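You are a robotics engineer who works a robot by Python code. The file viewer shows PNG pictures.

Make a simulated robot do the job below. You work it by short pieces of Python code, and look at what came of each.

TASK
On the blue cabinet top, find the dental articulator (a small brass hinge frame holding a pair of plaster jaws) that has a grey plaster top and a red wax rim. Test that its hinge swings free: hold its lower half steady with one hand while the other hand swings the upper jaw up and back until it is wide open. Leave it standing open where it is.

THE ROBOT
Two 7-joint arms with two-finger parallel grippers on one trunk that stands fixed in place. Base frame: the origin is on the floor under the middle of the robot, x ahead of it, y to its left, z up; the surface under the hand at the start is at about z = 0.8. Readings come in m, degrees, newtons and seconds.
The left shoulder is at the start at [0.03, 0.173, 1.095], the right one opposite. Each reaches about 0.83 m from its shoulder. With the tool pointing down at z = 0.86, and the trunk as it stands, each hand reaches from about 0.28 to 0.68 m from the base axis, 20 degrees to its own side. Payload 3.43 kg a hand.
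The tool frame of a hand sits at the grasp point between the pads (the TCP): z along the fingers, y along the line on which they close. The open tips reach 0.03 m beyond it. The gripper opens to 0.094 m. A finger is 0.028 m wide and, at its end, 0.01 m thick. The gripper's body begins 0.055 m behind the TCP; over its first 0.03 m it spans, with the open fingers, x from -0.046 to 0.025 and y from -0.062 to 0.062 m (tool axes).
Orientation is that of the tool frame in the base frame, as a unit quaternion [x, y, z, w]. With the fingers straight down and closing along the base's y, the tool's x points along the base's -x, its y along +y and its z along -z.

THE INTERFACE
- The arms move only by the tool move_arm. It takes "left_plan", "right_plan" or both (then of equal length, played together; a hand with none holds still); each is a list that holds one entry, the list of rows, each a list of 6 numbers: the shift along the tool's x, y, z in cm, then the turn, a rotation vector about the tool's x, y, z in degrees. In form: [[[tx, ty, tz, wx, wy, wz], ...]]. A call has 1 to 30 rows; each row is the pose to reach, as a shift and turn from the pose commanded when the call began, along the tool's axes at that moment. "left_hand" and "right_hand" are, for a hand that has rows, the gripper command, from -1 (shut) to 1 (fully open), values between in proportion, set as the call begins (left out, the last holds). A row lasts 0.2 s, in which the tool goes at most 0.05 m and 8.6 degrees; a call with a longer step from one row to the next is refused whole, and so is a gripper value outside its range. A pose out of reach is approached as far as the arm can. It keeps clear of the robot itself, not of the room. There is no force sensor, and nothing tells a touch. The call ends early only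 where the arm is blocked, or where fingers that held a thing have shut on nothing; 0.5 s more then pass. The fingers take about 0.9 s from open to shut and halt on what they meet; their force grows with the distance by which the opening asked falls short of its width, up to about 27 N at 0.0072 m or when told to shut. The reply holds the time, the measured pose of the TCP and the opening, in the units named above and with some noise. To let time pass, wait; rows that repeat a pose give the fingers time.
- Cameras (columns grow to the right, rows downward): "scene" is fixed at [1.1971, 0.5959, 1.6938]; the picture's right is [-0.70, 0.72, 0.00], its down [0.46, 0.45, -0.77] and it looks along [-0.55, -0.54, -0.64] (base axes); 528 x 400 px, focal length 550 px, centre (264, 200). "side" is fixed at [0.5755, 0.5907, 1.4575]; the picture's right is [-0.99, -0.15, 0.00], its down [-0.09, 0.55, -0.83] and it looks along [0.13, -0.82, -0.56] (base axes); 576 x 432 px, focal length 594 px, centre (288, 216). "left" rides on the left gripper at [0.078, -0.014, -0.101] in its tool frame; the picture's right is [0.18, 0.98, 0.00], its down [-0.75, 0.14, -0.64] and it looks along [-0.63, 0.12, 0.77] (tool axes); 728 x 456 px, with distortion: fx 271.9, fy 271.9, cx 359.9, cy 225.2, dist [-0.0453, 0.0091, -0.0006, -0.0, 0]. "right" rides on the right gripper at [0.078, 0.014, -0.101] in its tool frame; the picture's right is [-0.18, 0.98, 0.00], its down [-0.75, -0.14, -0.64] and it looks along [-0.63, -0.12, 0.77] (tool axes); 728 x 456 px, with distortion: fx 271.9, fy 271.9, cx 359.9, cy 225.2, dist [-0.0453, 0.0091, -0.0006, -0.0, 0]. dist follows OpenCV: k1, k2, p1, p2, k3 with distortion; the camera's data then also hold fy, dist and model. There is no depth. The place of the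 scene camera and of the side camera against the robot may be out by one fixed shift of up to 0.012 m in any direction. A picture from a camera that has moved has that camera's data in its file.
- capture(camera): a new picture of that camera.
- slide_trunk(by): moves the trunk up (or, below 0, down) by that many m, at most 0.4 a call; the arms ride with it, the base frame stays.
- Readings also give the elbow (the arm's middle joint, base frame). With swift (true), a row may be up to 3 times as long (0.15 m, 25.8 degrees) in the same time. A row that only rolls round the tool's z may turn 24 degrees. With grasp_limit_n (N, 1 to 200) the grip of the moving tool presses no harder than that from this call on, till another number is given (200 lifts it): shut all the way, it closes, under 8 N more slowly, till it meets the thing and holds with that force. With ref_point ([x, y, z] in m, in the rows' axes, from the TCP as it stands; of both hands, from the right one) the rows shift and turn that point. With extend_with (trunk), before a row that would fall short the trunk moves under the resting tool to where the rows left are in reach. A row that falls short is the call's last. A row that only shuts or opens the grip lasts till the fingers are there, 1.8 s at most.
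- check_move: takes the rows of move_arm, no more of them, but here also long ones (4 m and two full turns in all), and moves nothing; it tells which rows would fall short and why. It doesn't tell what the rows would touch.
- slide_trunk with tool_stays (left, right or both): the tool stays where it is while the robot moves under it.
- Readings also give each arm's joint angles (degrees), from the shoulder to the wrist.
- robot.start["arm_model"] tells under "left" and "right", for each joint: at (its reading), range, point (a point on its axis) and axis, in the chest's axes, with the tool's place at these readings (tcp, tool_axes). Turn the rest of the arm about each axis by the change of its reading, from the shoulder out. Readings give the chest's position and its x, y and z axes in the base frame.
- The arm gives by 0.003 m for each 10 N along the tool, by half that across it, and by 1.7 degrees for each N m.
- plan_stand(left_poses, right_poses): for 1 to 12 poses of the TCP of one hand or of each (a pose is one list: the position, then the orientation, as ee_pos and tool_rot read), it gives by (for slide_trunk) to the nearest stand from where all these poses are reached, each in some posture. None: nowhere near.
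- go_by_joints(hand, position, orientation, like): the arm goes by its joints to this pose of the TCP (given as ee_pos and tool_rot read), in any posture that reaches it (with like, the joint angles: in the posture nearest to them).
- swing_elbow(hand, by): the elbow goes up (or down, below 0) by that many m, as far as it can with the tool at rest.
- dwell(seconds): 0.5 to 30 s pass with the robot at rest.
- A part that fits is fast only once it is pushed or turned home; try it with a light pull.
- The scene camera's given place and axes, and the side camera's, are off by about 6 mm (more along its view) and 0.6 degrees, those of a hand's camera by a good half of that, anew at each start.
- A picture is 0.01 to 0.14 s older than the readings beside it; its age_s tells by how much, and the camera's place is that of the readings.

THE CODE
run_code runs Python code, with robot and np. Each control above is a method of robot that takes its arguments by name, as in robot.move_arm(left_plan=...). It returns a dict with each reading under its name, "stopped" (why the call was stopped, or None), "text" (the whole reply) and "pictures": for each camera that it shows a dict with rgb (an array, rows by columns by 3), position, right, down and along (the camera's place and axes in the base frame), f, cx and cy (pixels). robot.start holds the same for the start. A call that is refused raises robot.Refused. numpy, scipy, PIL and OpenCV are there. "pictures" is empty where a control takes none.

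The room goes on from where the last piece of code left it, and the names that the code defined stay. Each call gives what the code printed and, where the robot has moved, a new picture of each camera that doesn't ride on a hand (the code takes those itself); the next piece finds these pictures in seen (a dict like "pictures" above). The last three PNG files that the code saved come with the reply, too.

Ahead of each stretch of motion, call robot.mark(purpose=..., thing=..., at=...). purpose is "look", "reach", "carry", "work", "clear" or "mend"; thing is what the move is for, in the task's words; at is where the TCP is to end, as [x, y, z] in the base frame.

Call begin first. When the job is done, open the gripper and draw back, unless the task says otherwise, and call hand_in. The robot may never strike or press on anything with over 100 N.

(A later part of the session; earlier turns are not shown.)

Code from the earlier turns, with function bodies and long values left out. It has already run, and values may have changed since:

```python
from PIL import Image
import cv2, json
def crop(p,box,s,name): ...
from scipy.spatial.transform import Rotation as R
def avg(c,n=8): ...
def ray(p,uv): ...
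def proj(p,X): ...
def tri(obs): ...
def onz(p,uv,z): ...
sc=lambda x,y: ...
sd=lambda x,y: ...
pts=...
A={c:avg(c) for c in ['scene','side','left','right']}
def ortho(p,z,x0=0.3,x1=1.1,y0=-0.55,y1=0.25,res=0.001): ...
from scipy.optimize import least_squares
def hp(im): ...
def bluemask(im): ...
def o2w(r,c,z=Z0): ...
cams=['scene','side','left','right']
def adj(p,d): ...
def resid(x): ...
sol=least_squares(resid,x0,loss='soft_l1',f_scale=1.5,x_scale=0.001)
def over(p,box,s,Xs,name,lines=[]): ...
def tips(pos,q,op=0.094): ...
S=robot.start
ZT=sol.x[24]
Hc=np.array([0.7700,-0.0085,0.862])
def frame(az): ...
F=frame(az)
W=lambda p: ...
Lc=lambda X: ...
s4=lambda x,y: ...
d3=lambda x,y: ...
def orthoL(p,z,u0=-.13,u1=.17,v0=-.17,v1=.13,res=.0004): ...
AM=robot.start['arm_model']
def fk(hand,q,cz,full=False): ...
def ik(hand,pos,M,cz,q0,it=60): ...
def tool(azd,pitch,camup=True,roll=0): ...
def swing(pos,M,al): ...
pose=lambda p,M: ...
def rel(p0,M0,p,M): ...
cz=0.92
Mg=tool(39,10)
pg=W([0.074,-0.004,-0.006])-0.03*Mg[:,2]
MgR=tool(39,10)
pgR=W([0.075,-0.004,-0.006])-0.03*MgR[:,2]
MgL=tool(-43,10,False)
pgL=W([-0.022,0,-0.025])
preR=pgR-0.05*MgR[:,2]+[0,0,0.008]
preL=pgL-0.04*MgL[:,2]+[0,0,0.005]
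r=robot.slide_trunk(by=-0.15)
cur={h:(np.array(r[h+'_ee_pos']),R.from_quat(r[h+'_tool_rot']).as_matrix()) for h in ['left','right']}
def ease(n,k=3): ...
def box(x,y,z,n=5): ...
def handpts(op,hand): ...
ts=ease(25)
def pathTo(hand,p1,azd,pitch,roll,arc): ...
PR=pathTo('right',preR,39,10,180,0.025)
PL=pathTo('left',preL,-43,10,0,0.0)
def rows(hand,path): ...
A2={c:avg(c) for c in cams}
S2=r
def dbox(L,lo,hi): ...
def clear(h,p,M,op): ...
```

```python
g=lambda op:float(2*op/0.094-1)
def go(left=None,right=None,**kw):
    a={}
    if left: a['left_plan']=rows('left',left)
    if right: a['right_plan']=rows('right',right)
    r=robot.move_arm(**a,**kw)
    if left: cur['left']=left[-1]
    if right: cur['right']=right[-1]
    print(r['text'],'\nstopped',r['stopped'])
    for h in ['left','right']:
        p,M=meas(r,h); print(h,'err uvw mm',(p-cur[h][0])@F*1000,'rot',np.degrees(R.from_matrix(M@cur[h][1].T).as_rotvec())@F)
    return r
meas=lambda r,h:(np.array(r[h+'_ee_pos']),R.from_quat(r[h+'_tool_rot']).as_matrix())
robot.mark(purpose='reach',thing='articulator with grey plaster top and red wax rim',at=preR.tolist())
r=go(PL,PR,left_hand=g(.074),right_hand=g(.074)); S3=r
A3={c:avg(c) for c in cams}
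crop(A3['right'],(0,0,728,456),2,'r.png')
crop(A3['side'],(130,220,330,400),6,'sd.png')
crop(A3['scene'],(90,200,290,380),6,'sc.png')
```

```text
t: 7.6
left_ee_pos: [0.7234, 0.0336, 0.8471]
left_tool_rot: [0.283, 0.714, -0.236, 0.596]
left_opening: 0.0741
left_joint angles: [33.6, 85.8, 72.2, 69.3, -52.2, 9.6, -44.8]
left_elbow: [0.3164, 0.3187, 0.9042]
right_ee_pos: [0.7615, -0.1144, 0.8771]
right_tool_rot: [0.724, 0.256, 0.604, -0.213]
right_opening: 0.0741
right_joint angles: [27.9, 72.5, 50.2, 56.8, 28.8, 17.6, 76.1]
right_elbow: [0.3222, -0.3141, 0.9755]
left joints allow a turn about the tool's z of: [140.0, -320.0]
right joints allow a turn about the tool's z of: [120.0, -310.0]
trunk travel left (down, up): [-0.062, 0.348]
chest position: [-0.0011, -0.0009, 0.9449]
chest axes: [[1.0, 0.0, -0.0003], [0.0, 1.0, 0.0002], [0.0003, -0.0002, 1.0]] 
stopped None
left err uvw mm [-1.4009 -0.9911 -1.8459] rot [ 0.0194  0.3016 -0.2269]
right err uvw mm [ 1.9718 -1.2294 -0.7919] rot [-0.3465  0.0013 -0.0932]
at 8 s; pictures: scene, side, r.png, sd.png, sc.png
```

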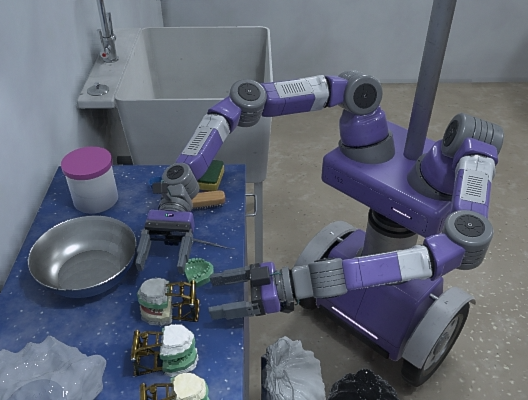

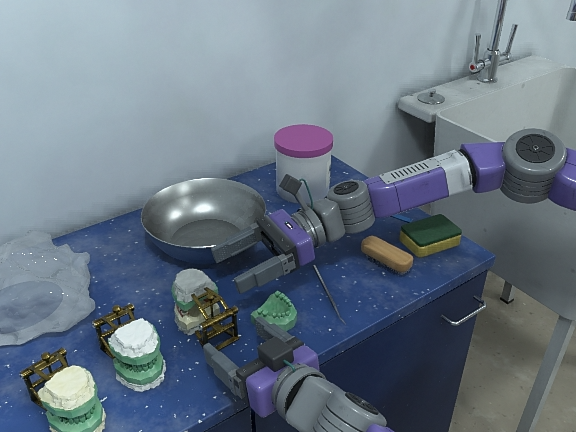

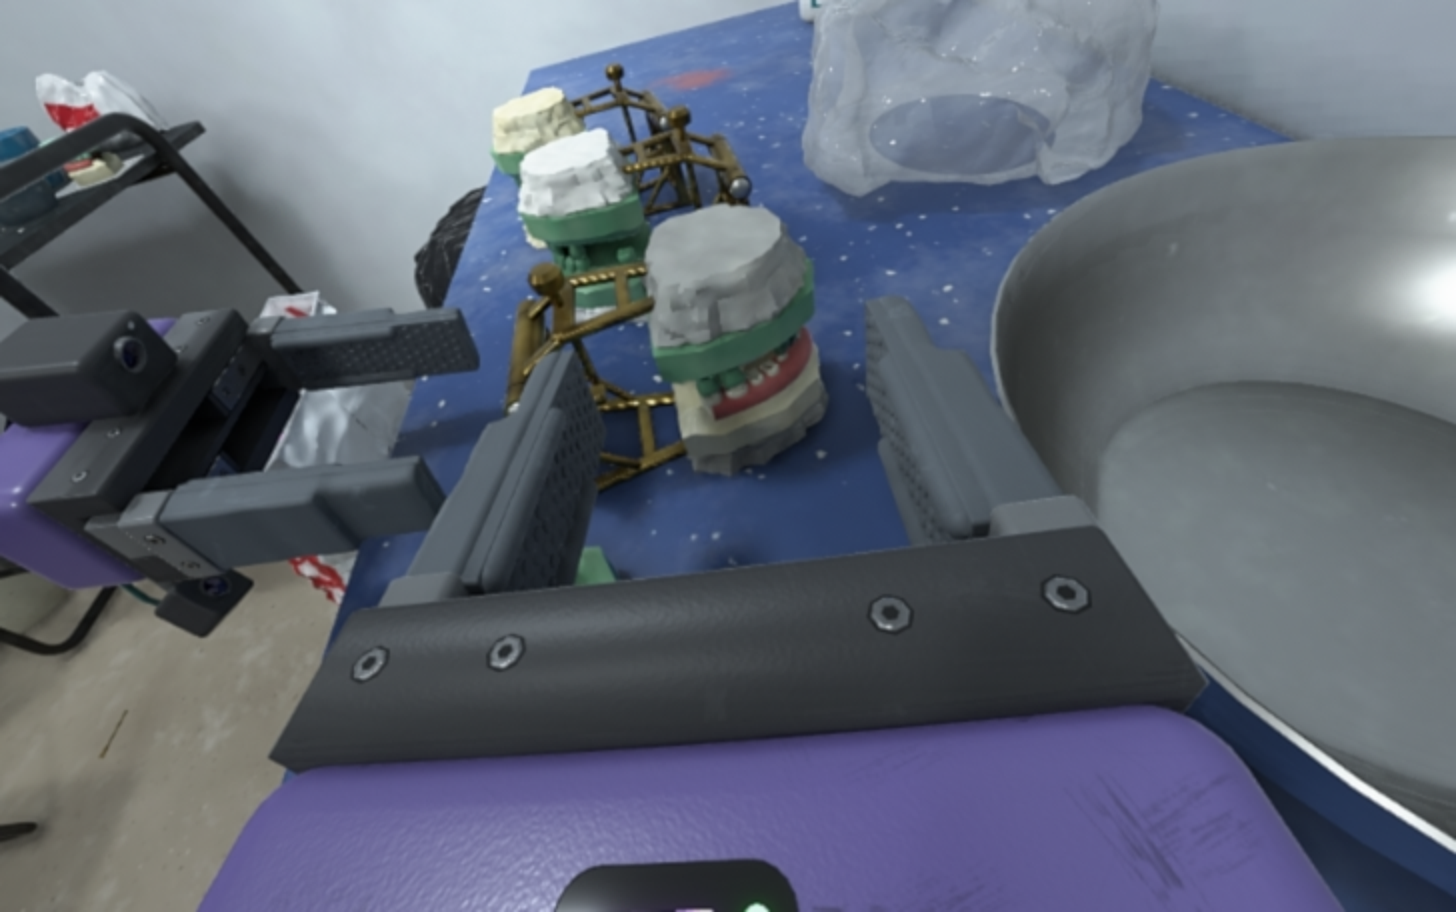

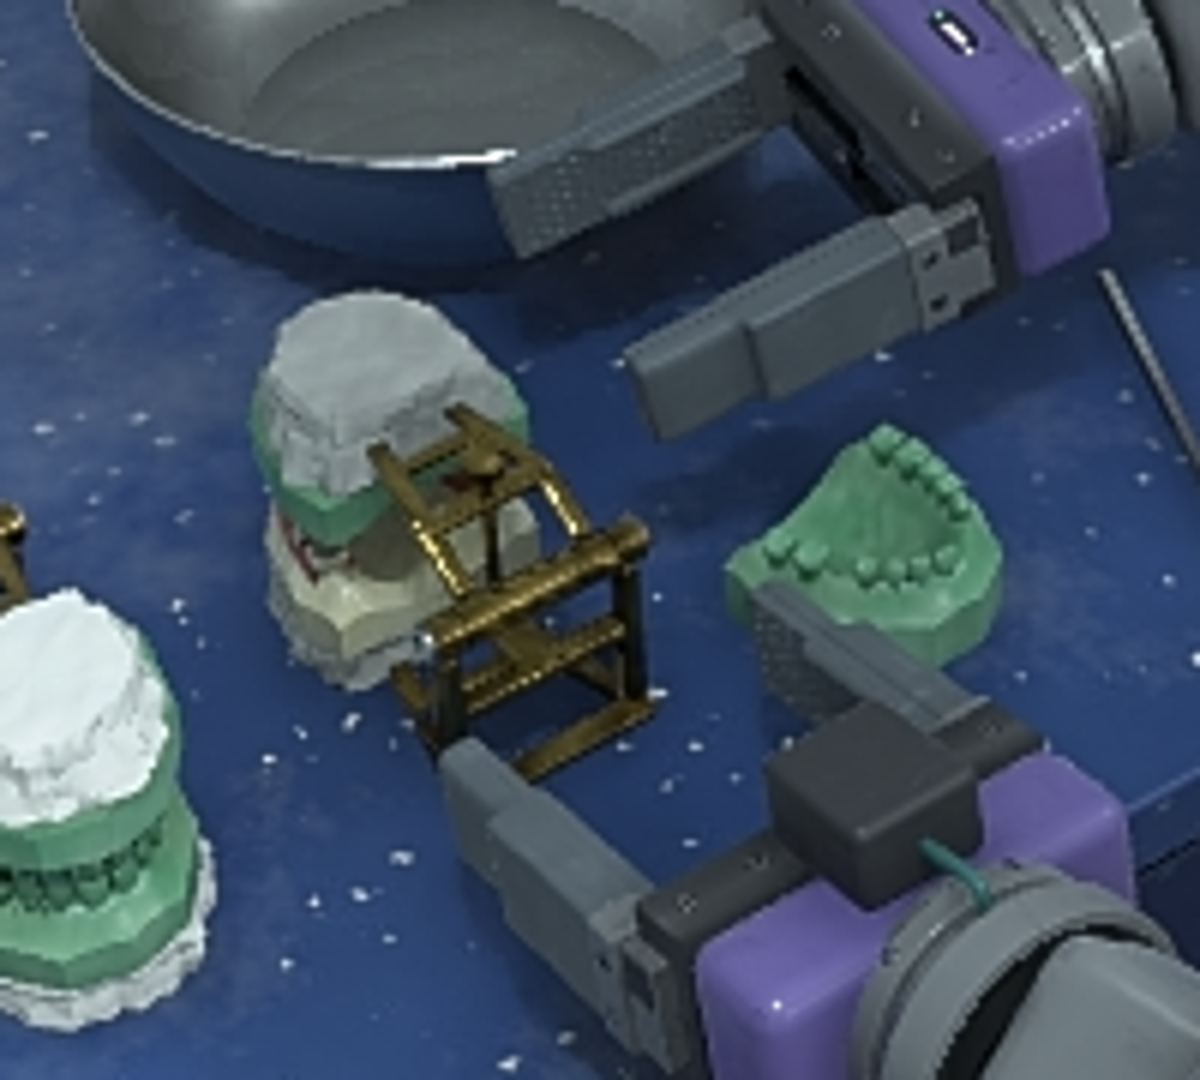

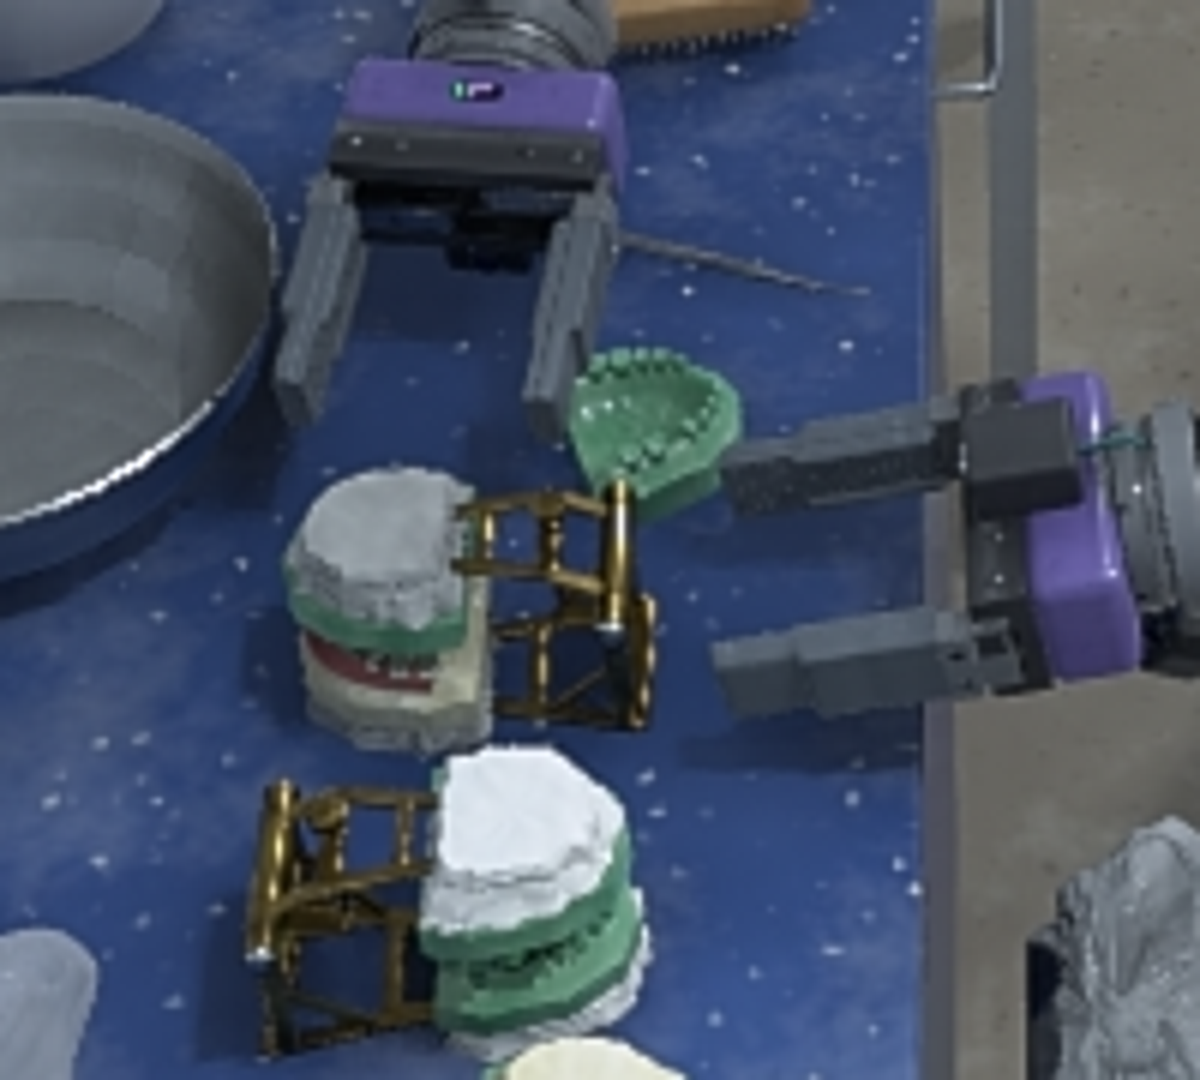

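```python
def readavg(n=10):
    return None
CAMT={'left':(np.array([0.078,-0.014,-0.101])),'right':np.array([0.078,0.014,-0.101])}
def camM(p): return np.array([p['right'],p['down'],p['along']]).T
def adjc(p,d):  # correction in the camera's own axes
    M=camM(p); return adj(p,np.r_[M@d[:3],M@d[3:]])
xc0=np.concatenate([np.r_[camM(A[c]).T@sol.x[6*i:6*i+3],camM(A[c]).T@sol.x[6*i+3:6*i+6]] for i,c in enumerate(cams)])
XC={c:xc0[6*i:6*i+6] for i,c in enumerate(cams)}
views={'scene':('scene',A['scene']),'side':('side',A['side']),'l0':('left',A['left']),'r0':('right',A['right']),'l2':('left',A2['left']),'r2':('right',A2['right']),'r3':('right',A3['right'])}
V={k:adjc(p,XC[c]) for k,(c,p) in views.items()}
def match(V,s=10,w=16):
    O={k:ortho(V[k],ZT) for k in V}; H={c:hp(O[c]) for c in O}; Mk={c:bluemask(O[c]) for c in O}; out=[]
    for r in range(60,740,16):
      for c in range(60,740,16):
        if Mk['side'][r-w:r+w+1,c-w:c+w+1].mean()<0.97: continue
        T=H['side'][r-w:r+w+1,c-w:c+w+1]; tr={'side':(r,c)}
        for k in V:
            if k=='side': continue
            res=cv2.matchTemplate(H[k][r-w-s:r+w+s+1,c-w-s:c+w+s+1],T,cv2.TM_CCOEFF_NORMED)
            i,j=np.unravel_index(res.argmax(),res.shape)
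            if res.max()>0.72 and 0<i<2*s and 0<j<2*s:
                rr,cc=r+i-s,c+j-s
                if Mk[k][rr-w:rr+w+1,cc-w:cc+w+1].mean()<0.9: continue
                di=.5*(res[i-1,j]-res[i+1,j])/(res[i-1,j]-2*res[i,j]+res[i+1,j]);dj=.5*(res[i,j-1]-res[i,j+1])/(res[i,j-1]-2*res[i,j]+res[i,j+1])
                tr[k]=(rr+di,cc+dj)
        if len(tr)>1: out.append({k:proj(V[k],o2w(*v,ZT))[0] for k,v in tr.items()})
    return out
obs=match(V); print({k:sum(k in o for o in obs) for k in V})
# tool poses from averaged camera poses
TC={}
for h in ['left','right']:
    rs=[];ts_=[]
    for Sx,Ax in [(S,A),(S2,A2),(S3,A3)]:
        p,M=meas(Sx,h); rs.append(M.T@camM(Ax[h])); ts_.append(M.T@(Ax[h]['position']-p))
    TC[h]=(np.mean(ts_,0),R.from_matrix(rs).mean().as_matrix()); print(h,np.array(ts_))
def toolfromcam(p,h):
    M=R.from_matrix(camM(p)@TC[h][1].T).as_matrix(); return p['position']-M@CAMT[h],M
T3={h:toolfromcam(A3[h],h) for h in TC}
for h in TC: print(h,(T3[h][0]-cur[h][0])@F*1000)
s6=lambda x,y:(90+x/6-.5,200+y/6-.5); d6=lambda x,y:(130+x/6-.5,220+y/6-.5); r2=lambda x,y:(x/2-.5,y/2-.5)
scr=[('right',1,'scene',[(2,s6(356,140)),(1,s6(402,145)),(-1,s6(531,153)),(-2,s6(577,157))]),
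('right',1,'side',[(1,d6(832,32)),(-1,d6(915,119)),(-2,d6(947,157))]),
('right',1,'r3',[(-2,r2(370,664)),(-1,r2(506,652)),(1,r2(890,614)),(2,r2(1066,594))]),
('left',1,'l3',[(-2,(187.5,298.5)),(-1,(274.5,307.5)),(1,(464.5,326.5)),(2,(532.5,332.5))]),
('left',-1,'side',[(2,d6(686,903)),(1,d6(757,861))]),('left',-1,'scene',[(2,s6(998,578))]),
('left',-1,'r3',[(-2,r2(80,476)),(-1,r2(115,434)),(2,r2(203,321))])]
views['l3']=('left',A3['left'])
def prep(obs):
    D={}
    for k,(c,p) in views.items():
        idx=[i for i,o in enumerate(obs) if k in o]
        if idx: D[k]=(np.array(idx),np.array([np.linalg.solve(camM(p),ray(p,obs[i][k])[1]) for i in idx]))
    return D
D=prep(obs)
def resid2(x,show=False):
    Vv={k:adjc(p,x[6*cams.index(c):6*cams.index(c)+6]) for k,(c,p) in views.items()}; z=x[24]; xs,ya,yb,zs=x[25:29]
    sm=np.zeros((len(obs),3));n=np.zeros(len(obs));Xs={}
    for k,(idx,d) in D.items():
        d=d@camM(Vv[k]).T;o=Vv[k]['position'];Xs[k]=o+d*((z-o[2])/d[:,2])[:,None];sm[idx]+=Xs[k];n[idx]+=1
    out=[((Xs[k]-(sm/n[:,None])[D[k][0]])[:,:2]/0.002).ravel() for k in D]
    for h,sx,k,l in scr:
        for j,uv in l:
            X=T3[h][0]+T3[h][1]@[sx*xs,np.sign(j)*(ya if abs(j)==2 else yb),zs]
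            e=(proj(Vv[k],X)[0]-uv)*np.linalg.norm(X-Vv[k]['position'])/Vv[k]['f']; out.append(e/0.0006)
            if show: print(h,k,j,e*1000)
    for i,c in enumerate(cams):
        sp,sr=(0.01,0.5) if i<2 else (0.0025,0.25)
        out+=[x[6*i:6*i+3]/sp,x[6*i+3:6*i+6]/np.radians(sr)]
    return np.concatenate(out)
sol2=least_squares(resid2,np.r_[xc0,ZT,.023,.033,.019,-.062],loss='soft_l1',x_scale=.001)
print(sol2.x[:24].reshape(4,6),sol2.x[24:]); resid2(sol2.x,True)
XC={c:sol2.x[6*i:6*i+6] for i,c in enumerate(cams)}
C3={c:adjc(A3[c],XC[c]) for c in cams}
for k,(a,b) in pts.items():
    X,e=tri([(C3['scene'],sc(*a)),(C3['side'],sd(*b))]); print(k,X,Lc(X),e)
X,e=tri([(C3['scene'],sc(598,262)),(C3['side'],sd(503,375)),(C3['right'],r2(546,279))]);print(Lc(X),e)
crop(A3['right'],(230,80,450,260),6,'r.png')
crop(A3['left'],(0,0,728,456),1,'l.png')
```

```text
{'scene': 286, 'side': 352, 'l0': 185, 'r0': 178, 'l2': 52, 'r2': 66, 'r3': 5}
left [[ 0.0791 -0.0138 -0.1016]
 [ 0.0784 -0.0163 -0.1011]
 [ 0.0762 -0.0155 -0.1011]]
right [[ 0.0759  0.0146 -0.1001]
 [ 0.0768  0.0141 -0.0998]
 [ 0.076   0.015  -0.0995]]
left [-1.157  -2.3914 -0.1424]
right [ 3.2675 -0.3154 -3.118 ]
[[ 0.0067  0.0025  0.0124  0.0087 -0.0012  0.0023]
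 [ 0.0014  0.0032  0.0056 -0.0019 -0.0061 -0.0093]
 [ 0.0007 -0.0014  0.0012 -0.0004  0.0014 -0.0031]
 [-0.0003 -0.0015  0.0001 -0.002  -0.0102 -0.0052]] [ 0.8006  0.0249  0.0403  0.0224 -0.066 ]
right scene 2 [-2.0842  1.3214]
right scene 1 [-0.5936  0.676 ]
right scene -1 [-1.8399  0.6819]
right scene -2 [-0.2274  0.41  ]
right side 1 [-0.6562  0.8444]
right side -1 [-0.9664  1.0264]
right side -2 [-0.3398  0.7621]
right r3 -2 [ 1.8656 -0.3936]
right r3 -1 [ 0.8601 -0.1039]
right r3 1 [0.2515 0.2907]
right r3 2 [-0.4394  0.5499]
left l3 -2 [-0.3554 -0.2457]
left l3 -1 [-0.5187  0.0459]
left l3 1 [0.3388 0.2891]
left l3 2 [-0.0032  0.317 ]
left side 2 [ 1.2017 -0.2249]
left side 1 [1.3729 0.1084]
left scene 2 [ 0.9005 -0.7434]
left r3 -2 [-1.8496  0.3136]
left r3 -1 [-2.0405 -0.4405]
left r3 2 [-0.2909 -1.4997]
hingeL [0.7919 0.012  0.8567] [ 0.002   0.0299 -0.0053] [0.0005, 0.0005]
hingeR [ 0.7501 -0.0338  0.8563] [ 0.0027 -0.032  -0.0057] [0.0014, 0.0014]
footL [0.7851 0.0122 0.8024] [-0.0031  0.0254 -0.0596] [0.0, 0.0]
footR [ 0.7488 -0.0267  0.8039] [-0.0031 -0.0278 -0.0581] [0.0005, 0.0005]
armL [ 0.8166 -0.0346  0.8709] [0.0519 0.0128 0.0089] [0.0001, 0.0001]
armR [ 0.8019 -0.0519  0.8715] [ 0.053  -0.01    0.0095] [0.0002, 0.0002]
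screw [ 0.7853 -0.024   0.8826] [ 0.0218 -0.0009  0.0206] [0.0001, 0.0001]
greenCorner [ 0.8261 -0.022   0.8507] [ 0.0503  0.0283 -0.0113] [0.0001, 0.0001]
lowcorner [ 0.8243 -0.0176  0.8245] [ 0.0459  0.0304 -0.0375] [0.0012, 0.0012]
[ 0.0213 -0.0008  0.0207] [0.0005, 0.0003, 0.0004]
at 8 s; pictures: r.png, l.png
```

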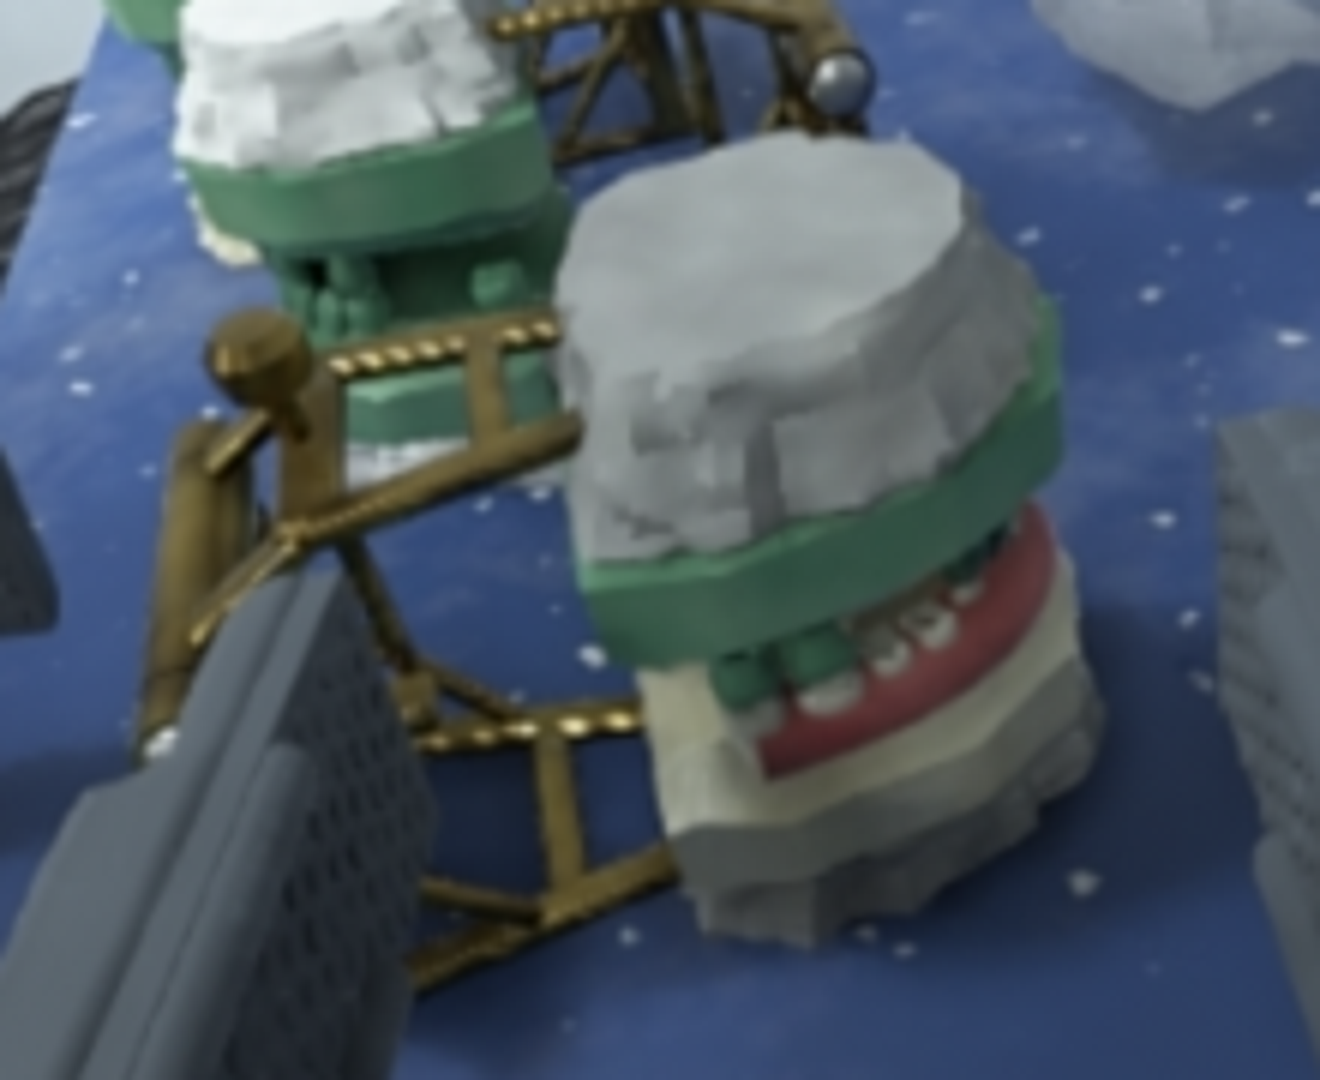

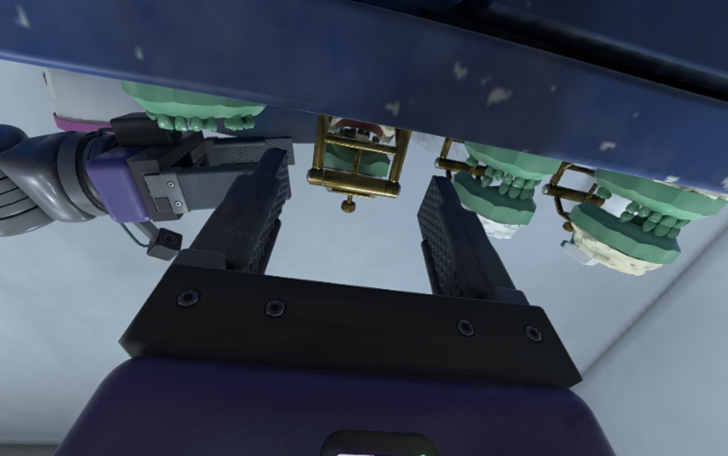

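```python
for h in TC:
    p,M=toolfromcam(A3[h],h); p2=A3[h]['position']-M@TC[h][0]; pm=meas(S3,h)[0]
    T3[h]=((p2+pm)/2,M); print(h,(T3[h][0]-cur[h][0])@F*1000)
sol2=least_squares(resid2,sol2.x,loss='soft_l1',x_scale=.001)
print(sol2.x[:24].reshape(4,6),sol2.x[24:],sol2.cost); resid2(sol2.x,True)
XC={c:sol2.x[6*i:6*i+6] for i,c in enumerate(cams)}
C3={c:adjc(A3[c],XC[c]) for c in cams}
for k,(a,b) in pts.items():
    X,e=tri([(C3['scene'],sc(*a)),(C3['side'],sd(*b))]); print(k,X,Lc(X),e)
r6=lambda x,y:(230+x/6-.5,80+y/6-.5)
X,e=tri([(C3['scene'],sc(598,262)),(C3['side'],sd(503,375)),(C3['right'],r6(258,358)),(C3['left'],(347.5,205.5))]);print('knob',Lc(X),e)
X,e=tri([(C3['side'],sd(568,300)),(C3['right'],r6(580,585))]);print('green top corner R',Lc(X),e)
X,e=tri([(C3['side'],sd(583,478)),(C3['right'],r6(668,833))]);print('low top corner R',Lc(X),e)
X,e=tri([(C3['scene'],sc(462,270)),(C3['side'],sd(455,300)),(C3['right'],r6(580,428))]);print('armR',Lc(X),e)
crop(A3['left'],(270,95,450,230),7,'l.png')
```

```text
left [-1.1601 -1.0884 -1.0608]
right [ 2.2902 -1.151  -0.9684]
[[ 0.0044  0.0015  0.0129  0.0064  0.0006  0.0019]
 [ 0.0017  0.0037  0.0071 -0.0032 -0.0073 -0.0082]
 [ 0.0018 -0.0016  0.0045 -0.0004 -0.0005 -0.0031]
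 [-0.0008 -0.001   0.0035 -0.0002 -0.0059 -0.0052]] [ 0.7992  0.0228  0.0396  0.022  -0.0638] 130.37586054831866
right scene 2 [-0.6224  0.4065]
right scene 1 [ 0.4874 -0.2524]
right scene -1 [-1.3834 -0.263 ]
right scene -2 [-0.1512 -0.5498]
right side 1 [-0.0191  0.262 ]
right side -1 [-0.6246  0.1621]
right side -2 [-0.1862 -0.2882]
right r3 -2 [-0.1544 -0.1559]
right r3 -1 [-0.5897  0.0528]
right r3 1 [0.1082 0.2506]
right r3 2 [-0.2109  0.4248]
left l3 -2 [ 0.3272 -0.3578]
left l3 -1 [-0.1881 -0.085 ]
left l3 1 [0.3996 0.1489]
left l3 2 [-0.138   0.1583]
left side 2 [0.5688 0.0778]
left side 1 [0.3678 0.603 ]
left scene 2 [-0.5496  0.5035]
left r3 -2 [0.1767 0.1922]
left r3 -1 [-0.4263 -0.1555]
left r3 2 [ 0.4972 -0.4604]
hingeL [0.7927 0.0123 0.8553] [ 0.0024  0.0307 -0.0067] [0.0005, 0.0005]
hingeR [ 0.7509 -0.0333  0.8548] [ 0.003  -0.0312 -0.0072] [0.0015, 0.0015]
footL [0.786  0.0127 0.801 ] [-0.0028  0.0264 -0.061 ] [0.0001, 0.0001]
footR [ 0.7496 -0.0261  0.8025] [-0.0029 -0.0268 -0.0595] [0.0005, 0.0005]
armL [ 0.8174 -0.0342  0.8694] [0.0522 0.0135 0.0074] [0.0002, 0.0002]
armR [ 0.8027 -0.0516  0.87  ] [ 0.0533 -0.0092  0.008 ] [0.0003, 0.0003]
screw [ 0.7861 -0.0237  0.8811] [ 0.0221 -0.0002  0.0191] [0.0001, 0.0001]
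greenCorner [ 0.8269 -0.0217  0.8492] [ 0.0506  0.0292 -0.0128] [0.0002, 0.0002]
lowcorner [ 0.8251 -0.0172  0.8231] [ 0.0462  0.0313 -0.0389] [0.0011, 0.0011]
knob [ 0.0217 -0.0006  0.0192] [0.0006, 0.0008, 0.0005, 0.0012]
green top corner R [ 0.05   -0.0283 -0.0002] [0.0001, 0.0001]
low top corner R [ 0.0499 -0.0283 -0.0402] [0.0002, 0.0002]
armR [ 0.0537 -0.0101  0.0068] [0.0004, 0.0008, 0.0006]
at 8 s; pictures: l.png
```

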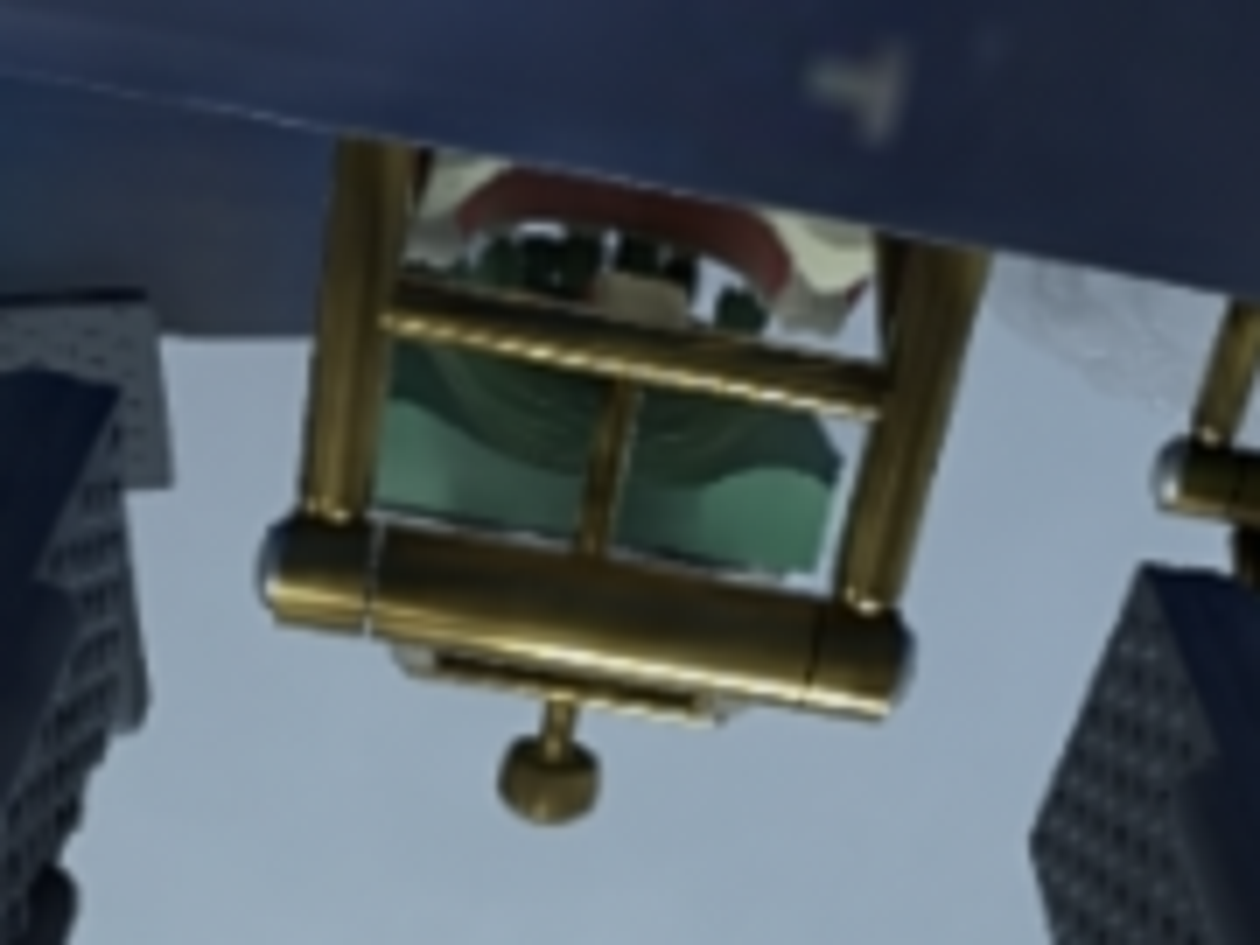

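```python
ZT=0.7995
l7=lambda x,y:(270+x/7-.5,95+y/7-.5)
hl,e=tri([(C3['scene'],sc(692,447)),(C3['side'],sd(410,648)),(C3['left'],l7(902,665))]);print(Lc(hl),e)
hr,e=tri([(C3['scene'],sc(703,238)),(C3['side'],sd(732,490)),(C3['left'],l7(272,570)),(C3['right'],r6(165,752))]);print(Lc(hr),e)
print(np.degrees(np.arctan2(*(hl-hr)[[1,0]])))
for q in [(580,585),(720,570),(850,520),(960,475),(1030,420),(1058,385),(1058,320),(1040,295)]: print('green top',Lc(onz(C3['right'],r6(*q),.8615)))
for q in [(610,660),(750,650),(880,590),(1000,520),(1060,465)]: print('green bot',Lc(onz(C3['right'],r6(*q),.850)))
Hc_old=Hc.copy(); Hc=(hl+hr)/2; az=np.radians(47.7); F=frame(az); print(Hc)
def fingers(p,M,op):
    L=[]
    for s in (-1,1):
        L.append([p+M@[x,s*op/2,z] for x,z in [(.016,-.05),(.016,0),(.014,0),(.014,.03),(-.014,.03),(-.014,0),(-.016,0),(-.016,-.05)]])
    return L
MgR=tool(39,10); pgR=W([0.0745,-0.002,-0.0075])-0.03*MgR[:,2]
MgL=tool(-42.3,10,False); pgL=W([-0.020,0,-0.025])
print('wrist',np.linalg.norm(pgR-.205*MgR[:,2]-[.029,-.174,.945]))
ims=[over(C3['right'],(230,80,450,260),4,[hl,hr],None,fingers(pgR,MgR,.058)+fingers(pgL,MgL,.053)),
over(C3['side'],(155,260,265,350),8,[hl,hr],None,fingers(pgR,MgR,.058)+fingers(pgL,MgL,.053)),
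over(C3['scene'],(115,255,225,345),8,[hl,hr],None,fingers(pgR,MgR,.058)+fingers(pgL,MgL,.053)),
over(C3['side'],(180,210,400,390),4,[],None,fingers(*T3['right'],.074)+fingers(*T3['left'],.074))]
ims=[np.array(i) for i in ims]
Image.fromarray(np.vstack([np.hstack(ims[:2]),np.hstack(ims[2:])])).save('o.png')
for z in [0.865,0.87,0.875]:
  for cam,f,qs in [('scene',s4,[(113,520),(370,343),(545,455),(280,640),(200,398),(470,580)]),('side',d3,[(424,320),(620,204),(798,298),(600,412),(490,232),(730,380)]),('right',r2,[(992,330),(1010,260),(1080,198),(1200,155),(1400,137),(1000,395)])]:
    X=np.array([Lc(onz(C3[cam],f(*q),z))[:2] for q in qs]); s_=np.linalg.lstsq(np.c_[2*X,np.ones(len(X))],(X**2).sum(1),rcond=None)[0]
    print(z,cam,s_[:2],np.sqrt(s_[2]+s_[:2]@s_[:2]))
for n,a,b in [('gc far corner',(577,375),(886,425)),('gc near corner',(640,495),(727,570)),('tooth',(597,362),(882,440))]:
    X,e=tri([(C3['scene'],s6(*a)),(C3['side'],d6(*b))]); print(n,X,Lc(X),e)
for n,a,b in [('box1',(970,410),(883,702)),('box2',(981,484),(768,760)),('box3',(1078,470),(862,835)),('box4',(1062,397),(978,772))]:
    X,e=tri([(C3['scene'],s6(*a)),(C3['side'],d6(*b))]); print(n,T3['left'][1].T@(X-T3['left'][0]),e)
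```

```text
[ 0.0025  0.0304 -0.0069] [0.0004, 0.0007, 0.0004]
[ 0.0021 -0.0301 -0.0068] [0.0013, 0.0016, 0.0016, 0.0009]
46.62107486413798
green top [ 0.0498 -0.0281 -0.0005]
green top [ 0.0645 -0.0314 -0.0005]
green top [ 0.0789 -0.0287 -0.0005]
green top [ 0.0913 -0.0259 -0.0005]
green top [ 0.1006 -0.0196 -0.0005]
green top [ 0.1051 -0.0147 -0.0005]
green top [ 0.1086 -0.0025 -0.0005]
green top [ 0.1081  0.0035 -0.0005]
green bot [ 0.0501 -0.0274 -0.012 ]
green bot [ 0.0654 -0.0315 -0.012 ]
green bot [ 0.0808 -0.0272 -0.012 ]
green bot [ 0.0961 -0.0206 -0.012 ]
green bot [ 0.105  -0.0136 -0.012 ]
[ 0.7718 -0.01    0.8551]
wrist 0.6201820418448554
0.865 scene [ 0.2342 -0.1234] 0.11067588161747617
0.865 side [ 0.2405 -0.123 ] 0.11170444919944973
0.865 right [ 0.2386 -0.1133] 0.11225425877067399
0.87 scene [ 0.2322 -0.1182] 0.11000047661776487
0.87 side [ 0.2337 -0.1193] 0.11075051336467891
0.87 right [ 0.2301 -0.1159] 0.10679720972815898
0.875 scene [ 0.2302 -0.113 ] 0.10932507161805324
0.875 side [ 0.227  -0.1156] 0.10979657752990733
0.875 right [ 0.2216 -0.1185] 0.10134016068564454
gc far corner [ 0.7073 -0.1148  0.8207] [ 0.0229 -0.1209 -0.0345] [0.0027, 0.0027]
gc near corner [ 0.7346 -0.0461  0.8298] [-0.0032 -0.0517 -0.0253] [0.0016, 0.0016]
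tooth [ 0.7051 -0.1036  0.8294] [ 0.0137 -0.1142 -0.0257] [0.0005, 0.0005]
box1 [-0.043  -0.0152 -0.061 ] [0.0002, 0.0002]
box2 [-0.0447  0.0166 -0.0633] [0.0016, 0.0016]
box3 [-0.0425  0.0151 -0.0942] [0.0017, 0.0017]
box4 [-0.0402 -0.0173 -0.0909] [0.0, 0.0]
at 8 s; pictures: o.png
```

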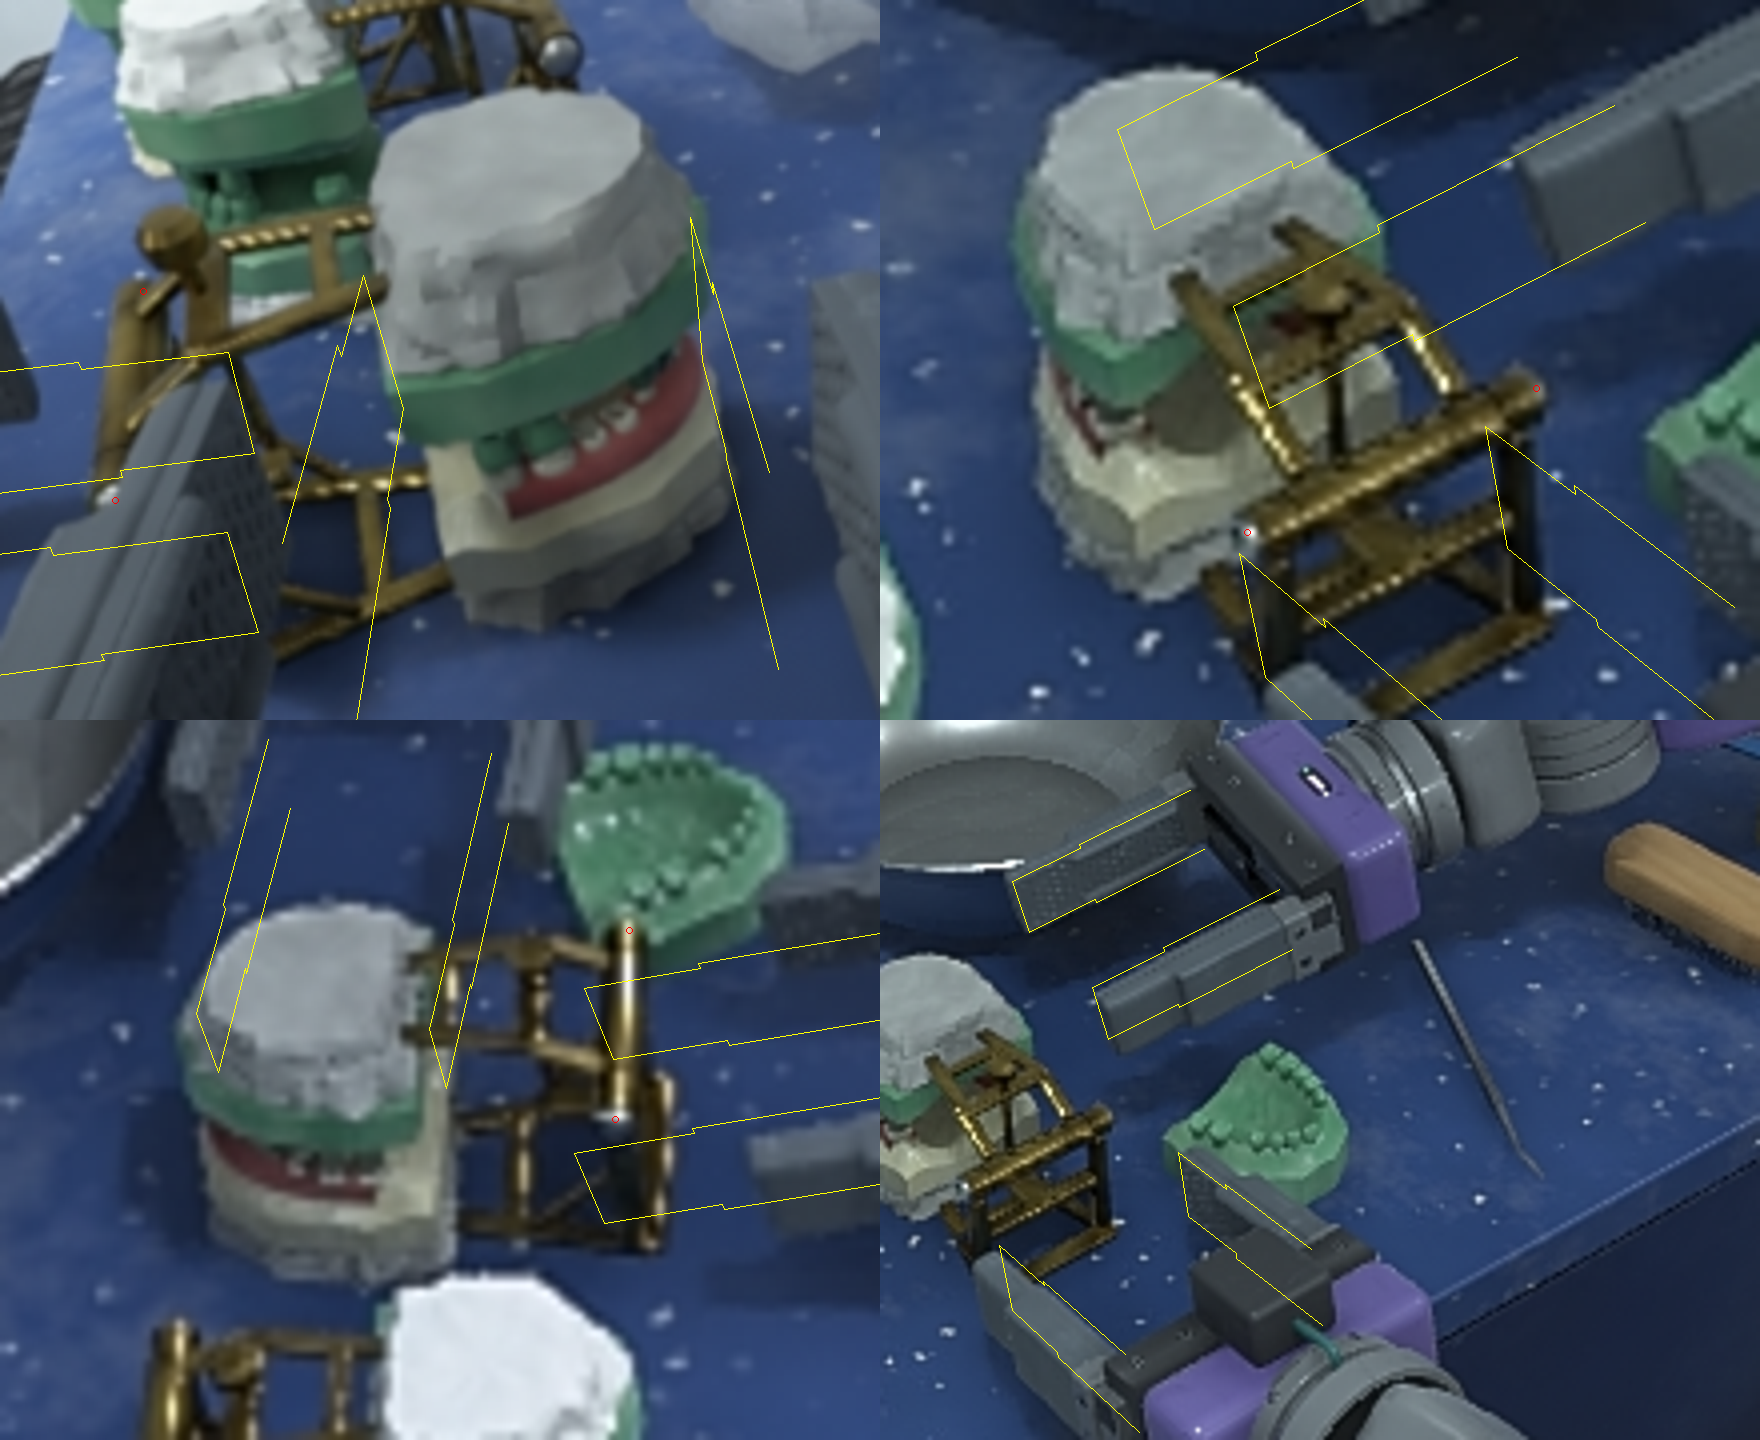

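```python
az=np.radians(47.2); F=frame(az)
for h in cur: cur[h]=(T3[h][0].copy(),R.from_matrix([cur[h][1],T3[h][1],meas(S3,h)[1]]).mean().as_matrix())
MgR=tool(39,10); pgR=W([0.0757,-0.005,-0.008])-0.03*MgR[:,2]
MgL=tool(-42.8,10,False); pgL=W([-0.020,0,-0.0245])
print('wrist',np.linalg.norm(pgR-.205*MgR[:,2]-[.029,-.174,.945]))
def lin(a,b,ts):
    rv=R.from_matrix(b[1]@a[1].T).as_rotvec()
    return [(a[0]+(b[0]-a[0])*t,R.from_rotvec(rv*t).as_matrix()@a[1]) for t in ts]
tt=ease(8,3)
PL=lin(cur['left'],(pgL,MgL),tt)
d=MgR.T@(cur['right'][0]-pgR); print(d)
PR=[(pgR+MgR@(d*[max(0,1-t/0.55)**1.5,max(0,1-t/0.55)**1.5,1-t]),M) for t,(p,M) in zip(tt,lin(cur['right'],(pgR,MgR),tt))]
sw=[swing(pgR,MgR,a) for a in range(8,129,8)]
c=robot.check_move(left_plan=rows('left',PL+[PL[-1]]*len(sw)),right_plan=rows('right',PR+sw)); print(c['text'])
if c['text']=='every row is in reach':
    robot.mark(purpose='reach',thing='lower half (left hand) and upper jaw (right hand) of the articulator',at=pgR.tolist())
    r=go(PL,PR); S4=r
    A4={c:avg(c) for c in cams}; C4={c:adjc(A4[c],XC[c]) for c in cams}
    def quad(Cx,name='o.png',lines=[],Xs=[]):
        ims=[over(Cx['right'],(210,70,504,310),3,Xs,None,lines),over(Cx['side'],(150,240,297,360),6,Xs,None,lines),
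             over(Cx['scene'],(110,230,257,350),6,Xs,None,lines),over(Cx['left'],(200,60,494,300),3,Xs,None,lines)]
        ims=[np.array(i) for i in ims]
        Image.fromarray(np.vstack([np.hstack(ims[:2]),np.hstack(ims[2:])])).save(name)
    quad(C4,Xs=[hl,hr])
```

```text
wrist 0.6188236069541758
[ 0.0155 -0.0007 -0.0534]
every row is in reach
t: 9.7
left_ee_pos: [0.7587, 0.003, 0.8309]
left_tool_rot: [0.278, 0.713, -0.234, 0.6]
left_opening: 0.0741
left_joint angles: [25.1, 94.9, 80.4, 53.3, -52.3, 15.3, -54.5]
left_elbow: [0.3363, 0.2618, 0.8813]
right_ee_pos: [0.7997, -0.0822, 0.8515]
right_tool_rot: [0.721, 0.256, 0.607, -0.214]
right_opening: 0.0741
right_joint angles: [15.0, 83.4, 43.3, 30.3, 27.2, 27.5, 81.8]
right_elbow: [0.3469, -0.2361, 0.9358]
left joints allow a turn about the tool's z of: [130.0, -310.0]
right joints allow a turn about the tool's z of: [100.0, -280.0]
trunk travel left (down, up): [-0.062, 0.348]
chest position: [-0.0013, -0.0007, 0.9449]
chest axes: [[1.0, 0.0, 0.0], [0.0, 1.0, 0.0], [0.0, 0.0, 1.0]] 
stopped None
left err uvw mm [1.5735 0.6174 0.2708] rot [-0.0045 -0.1641  0.1942]
right err uvw mm [-1.9414  0.2029 -0.8387] rot [ 0.1231 -0.1449 -0.0097]
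at 10 s; pictures: scene, side, o.png
```

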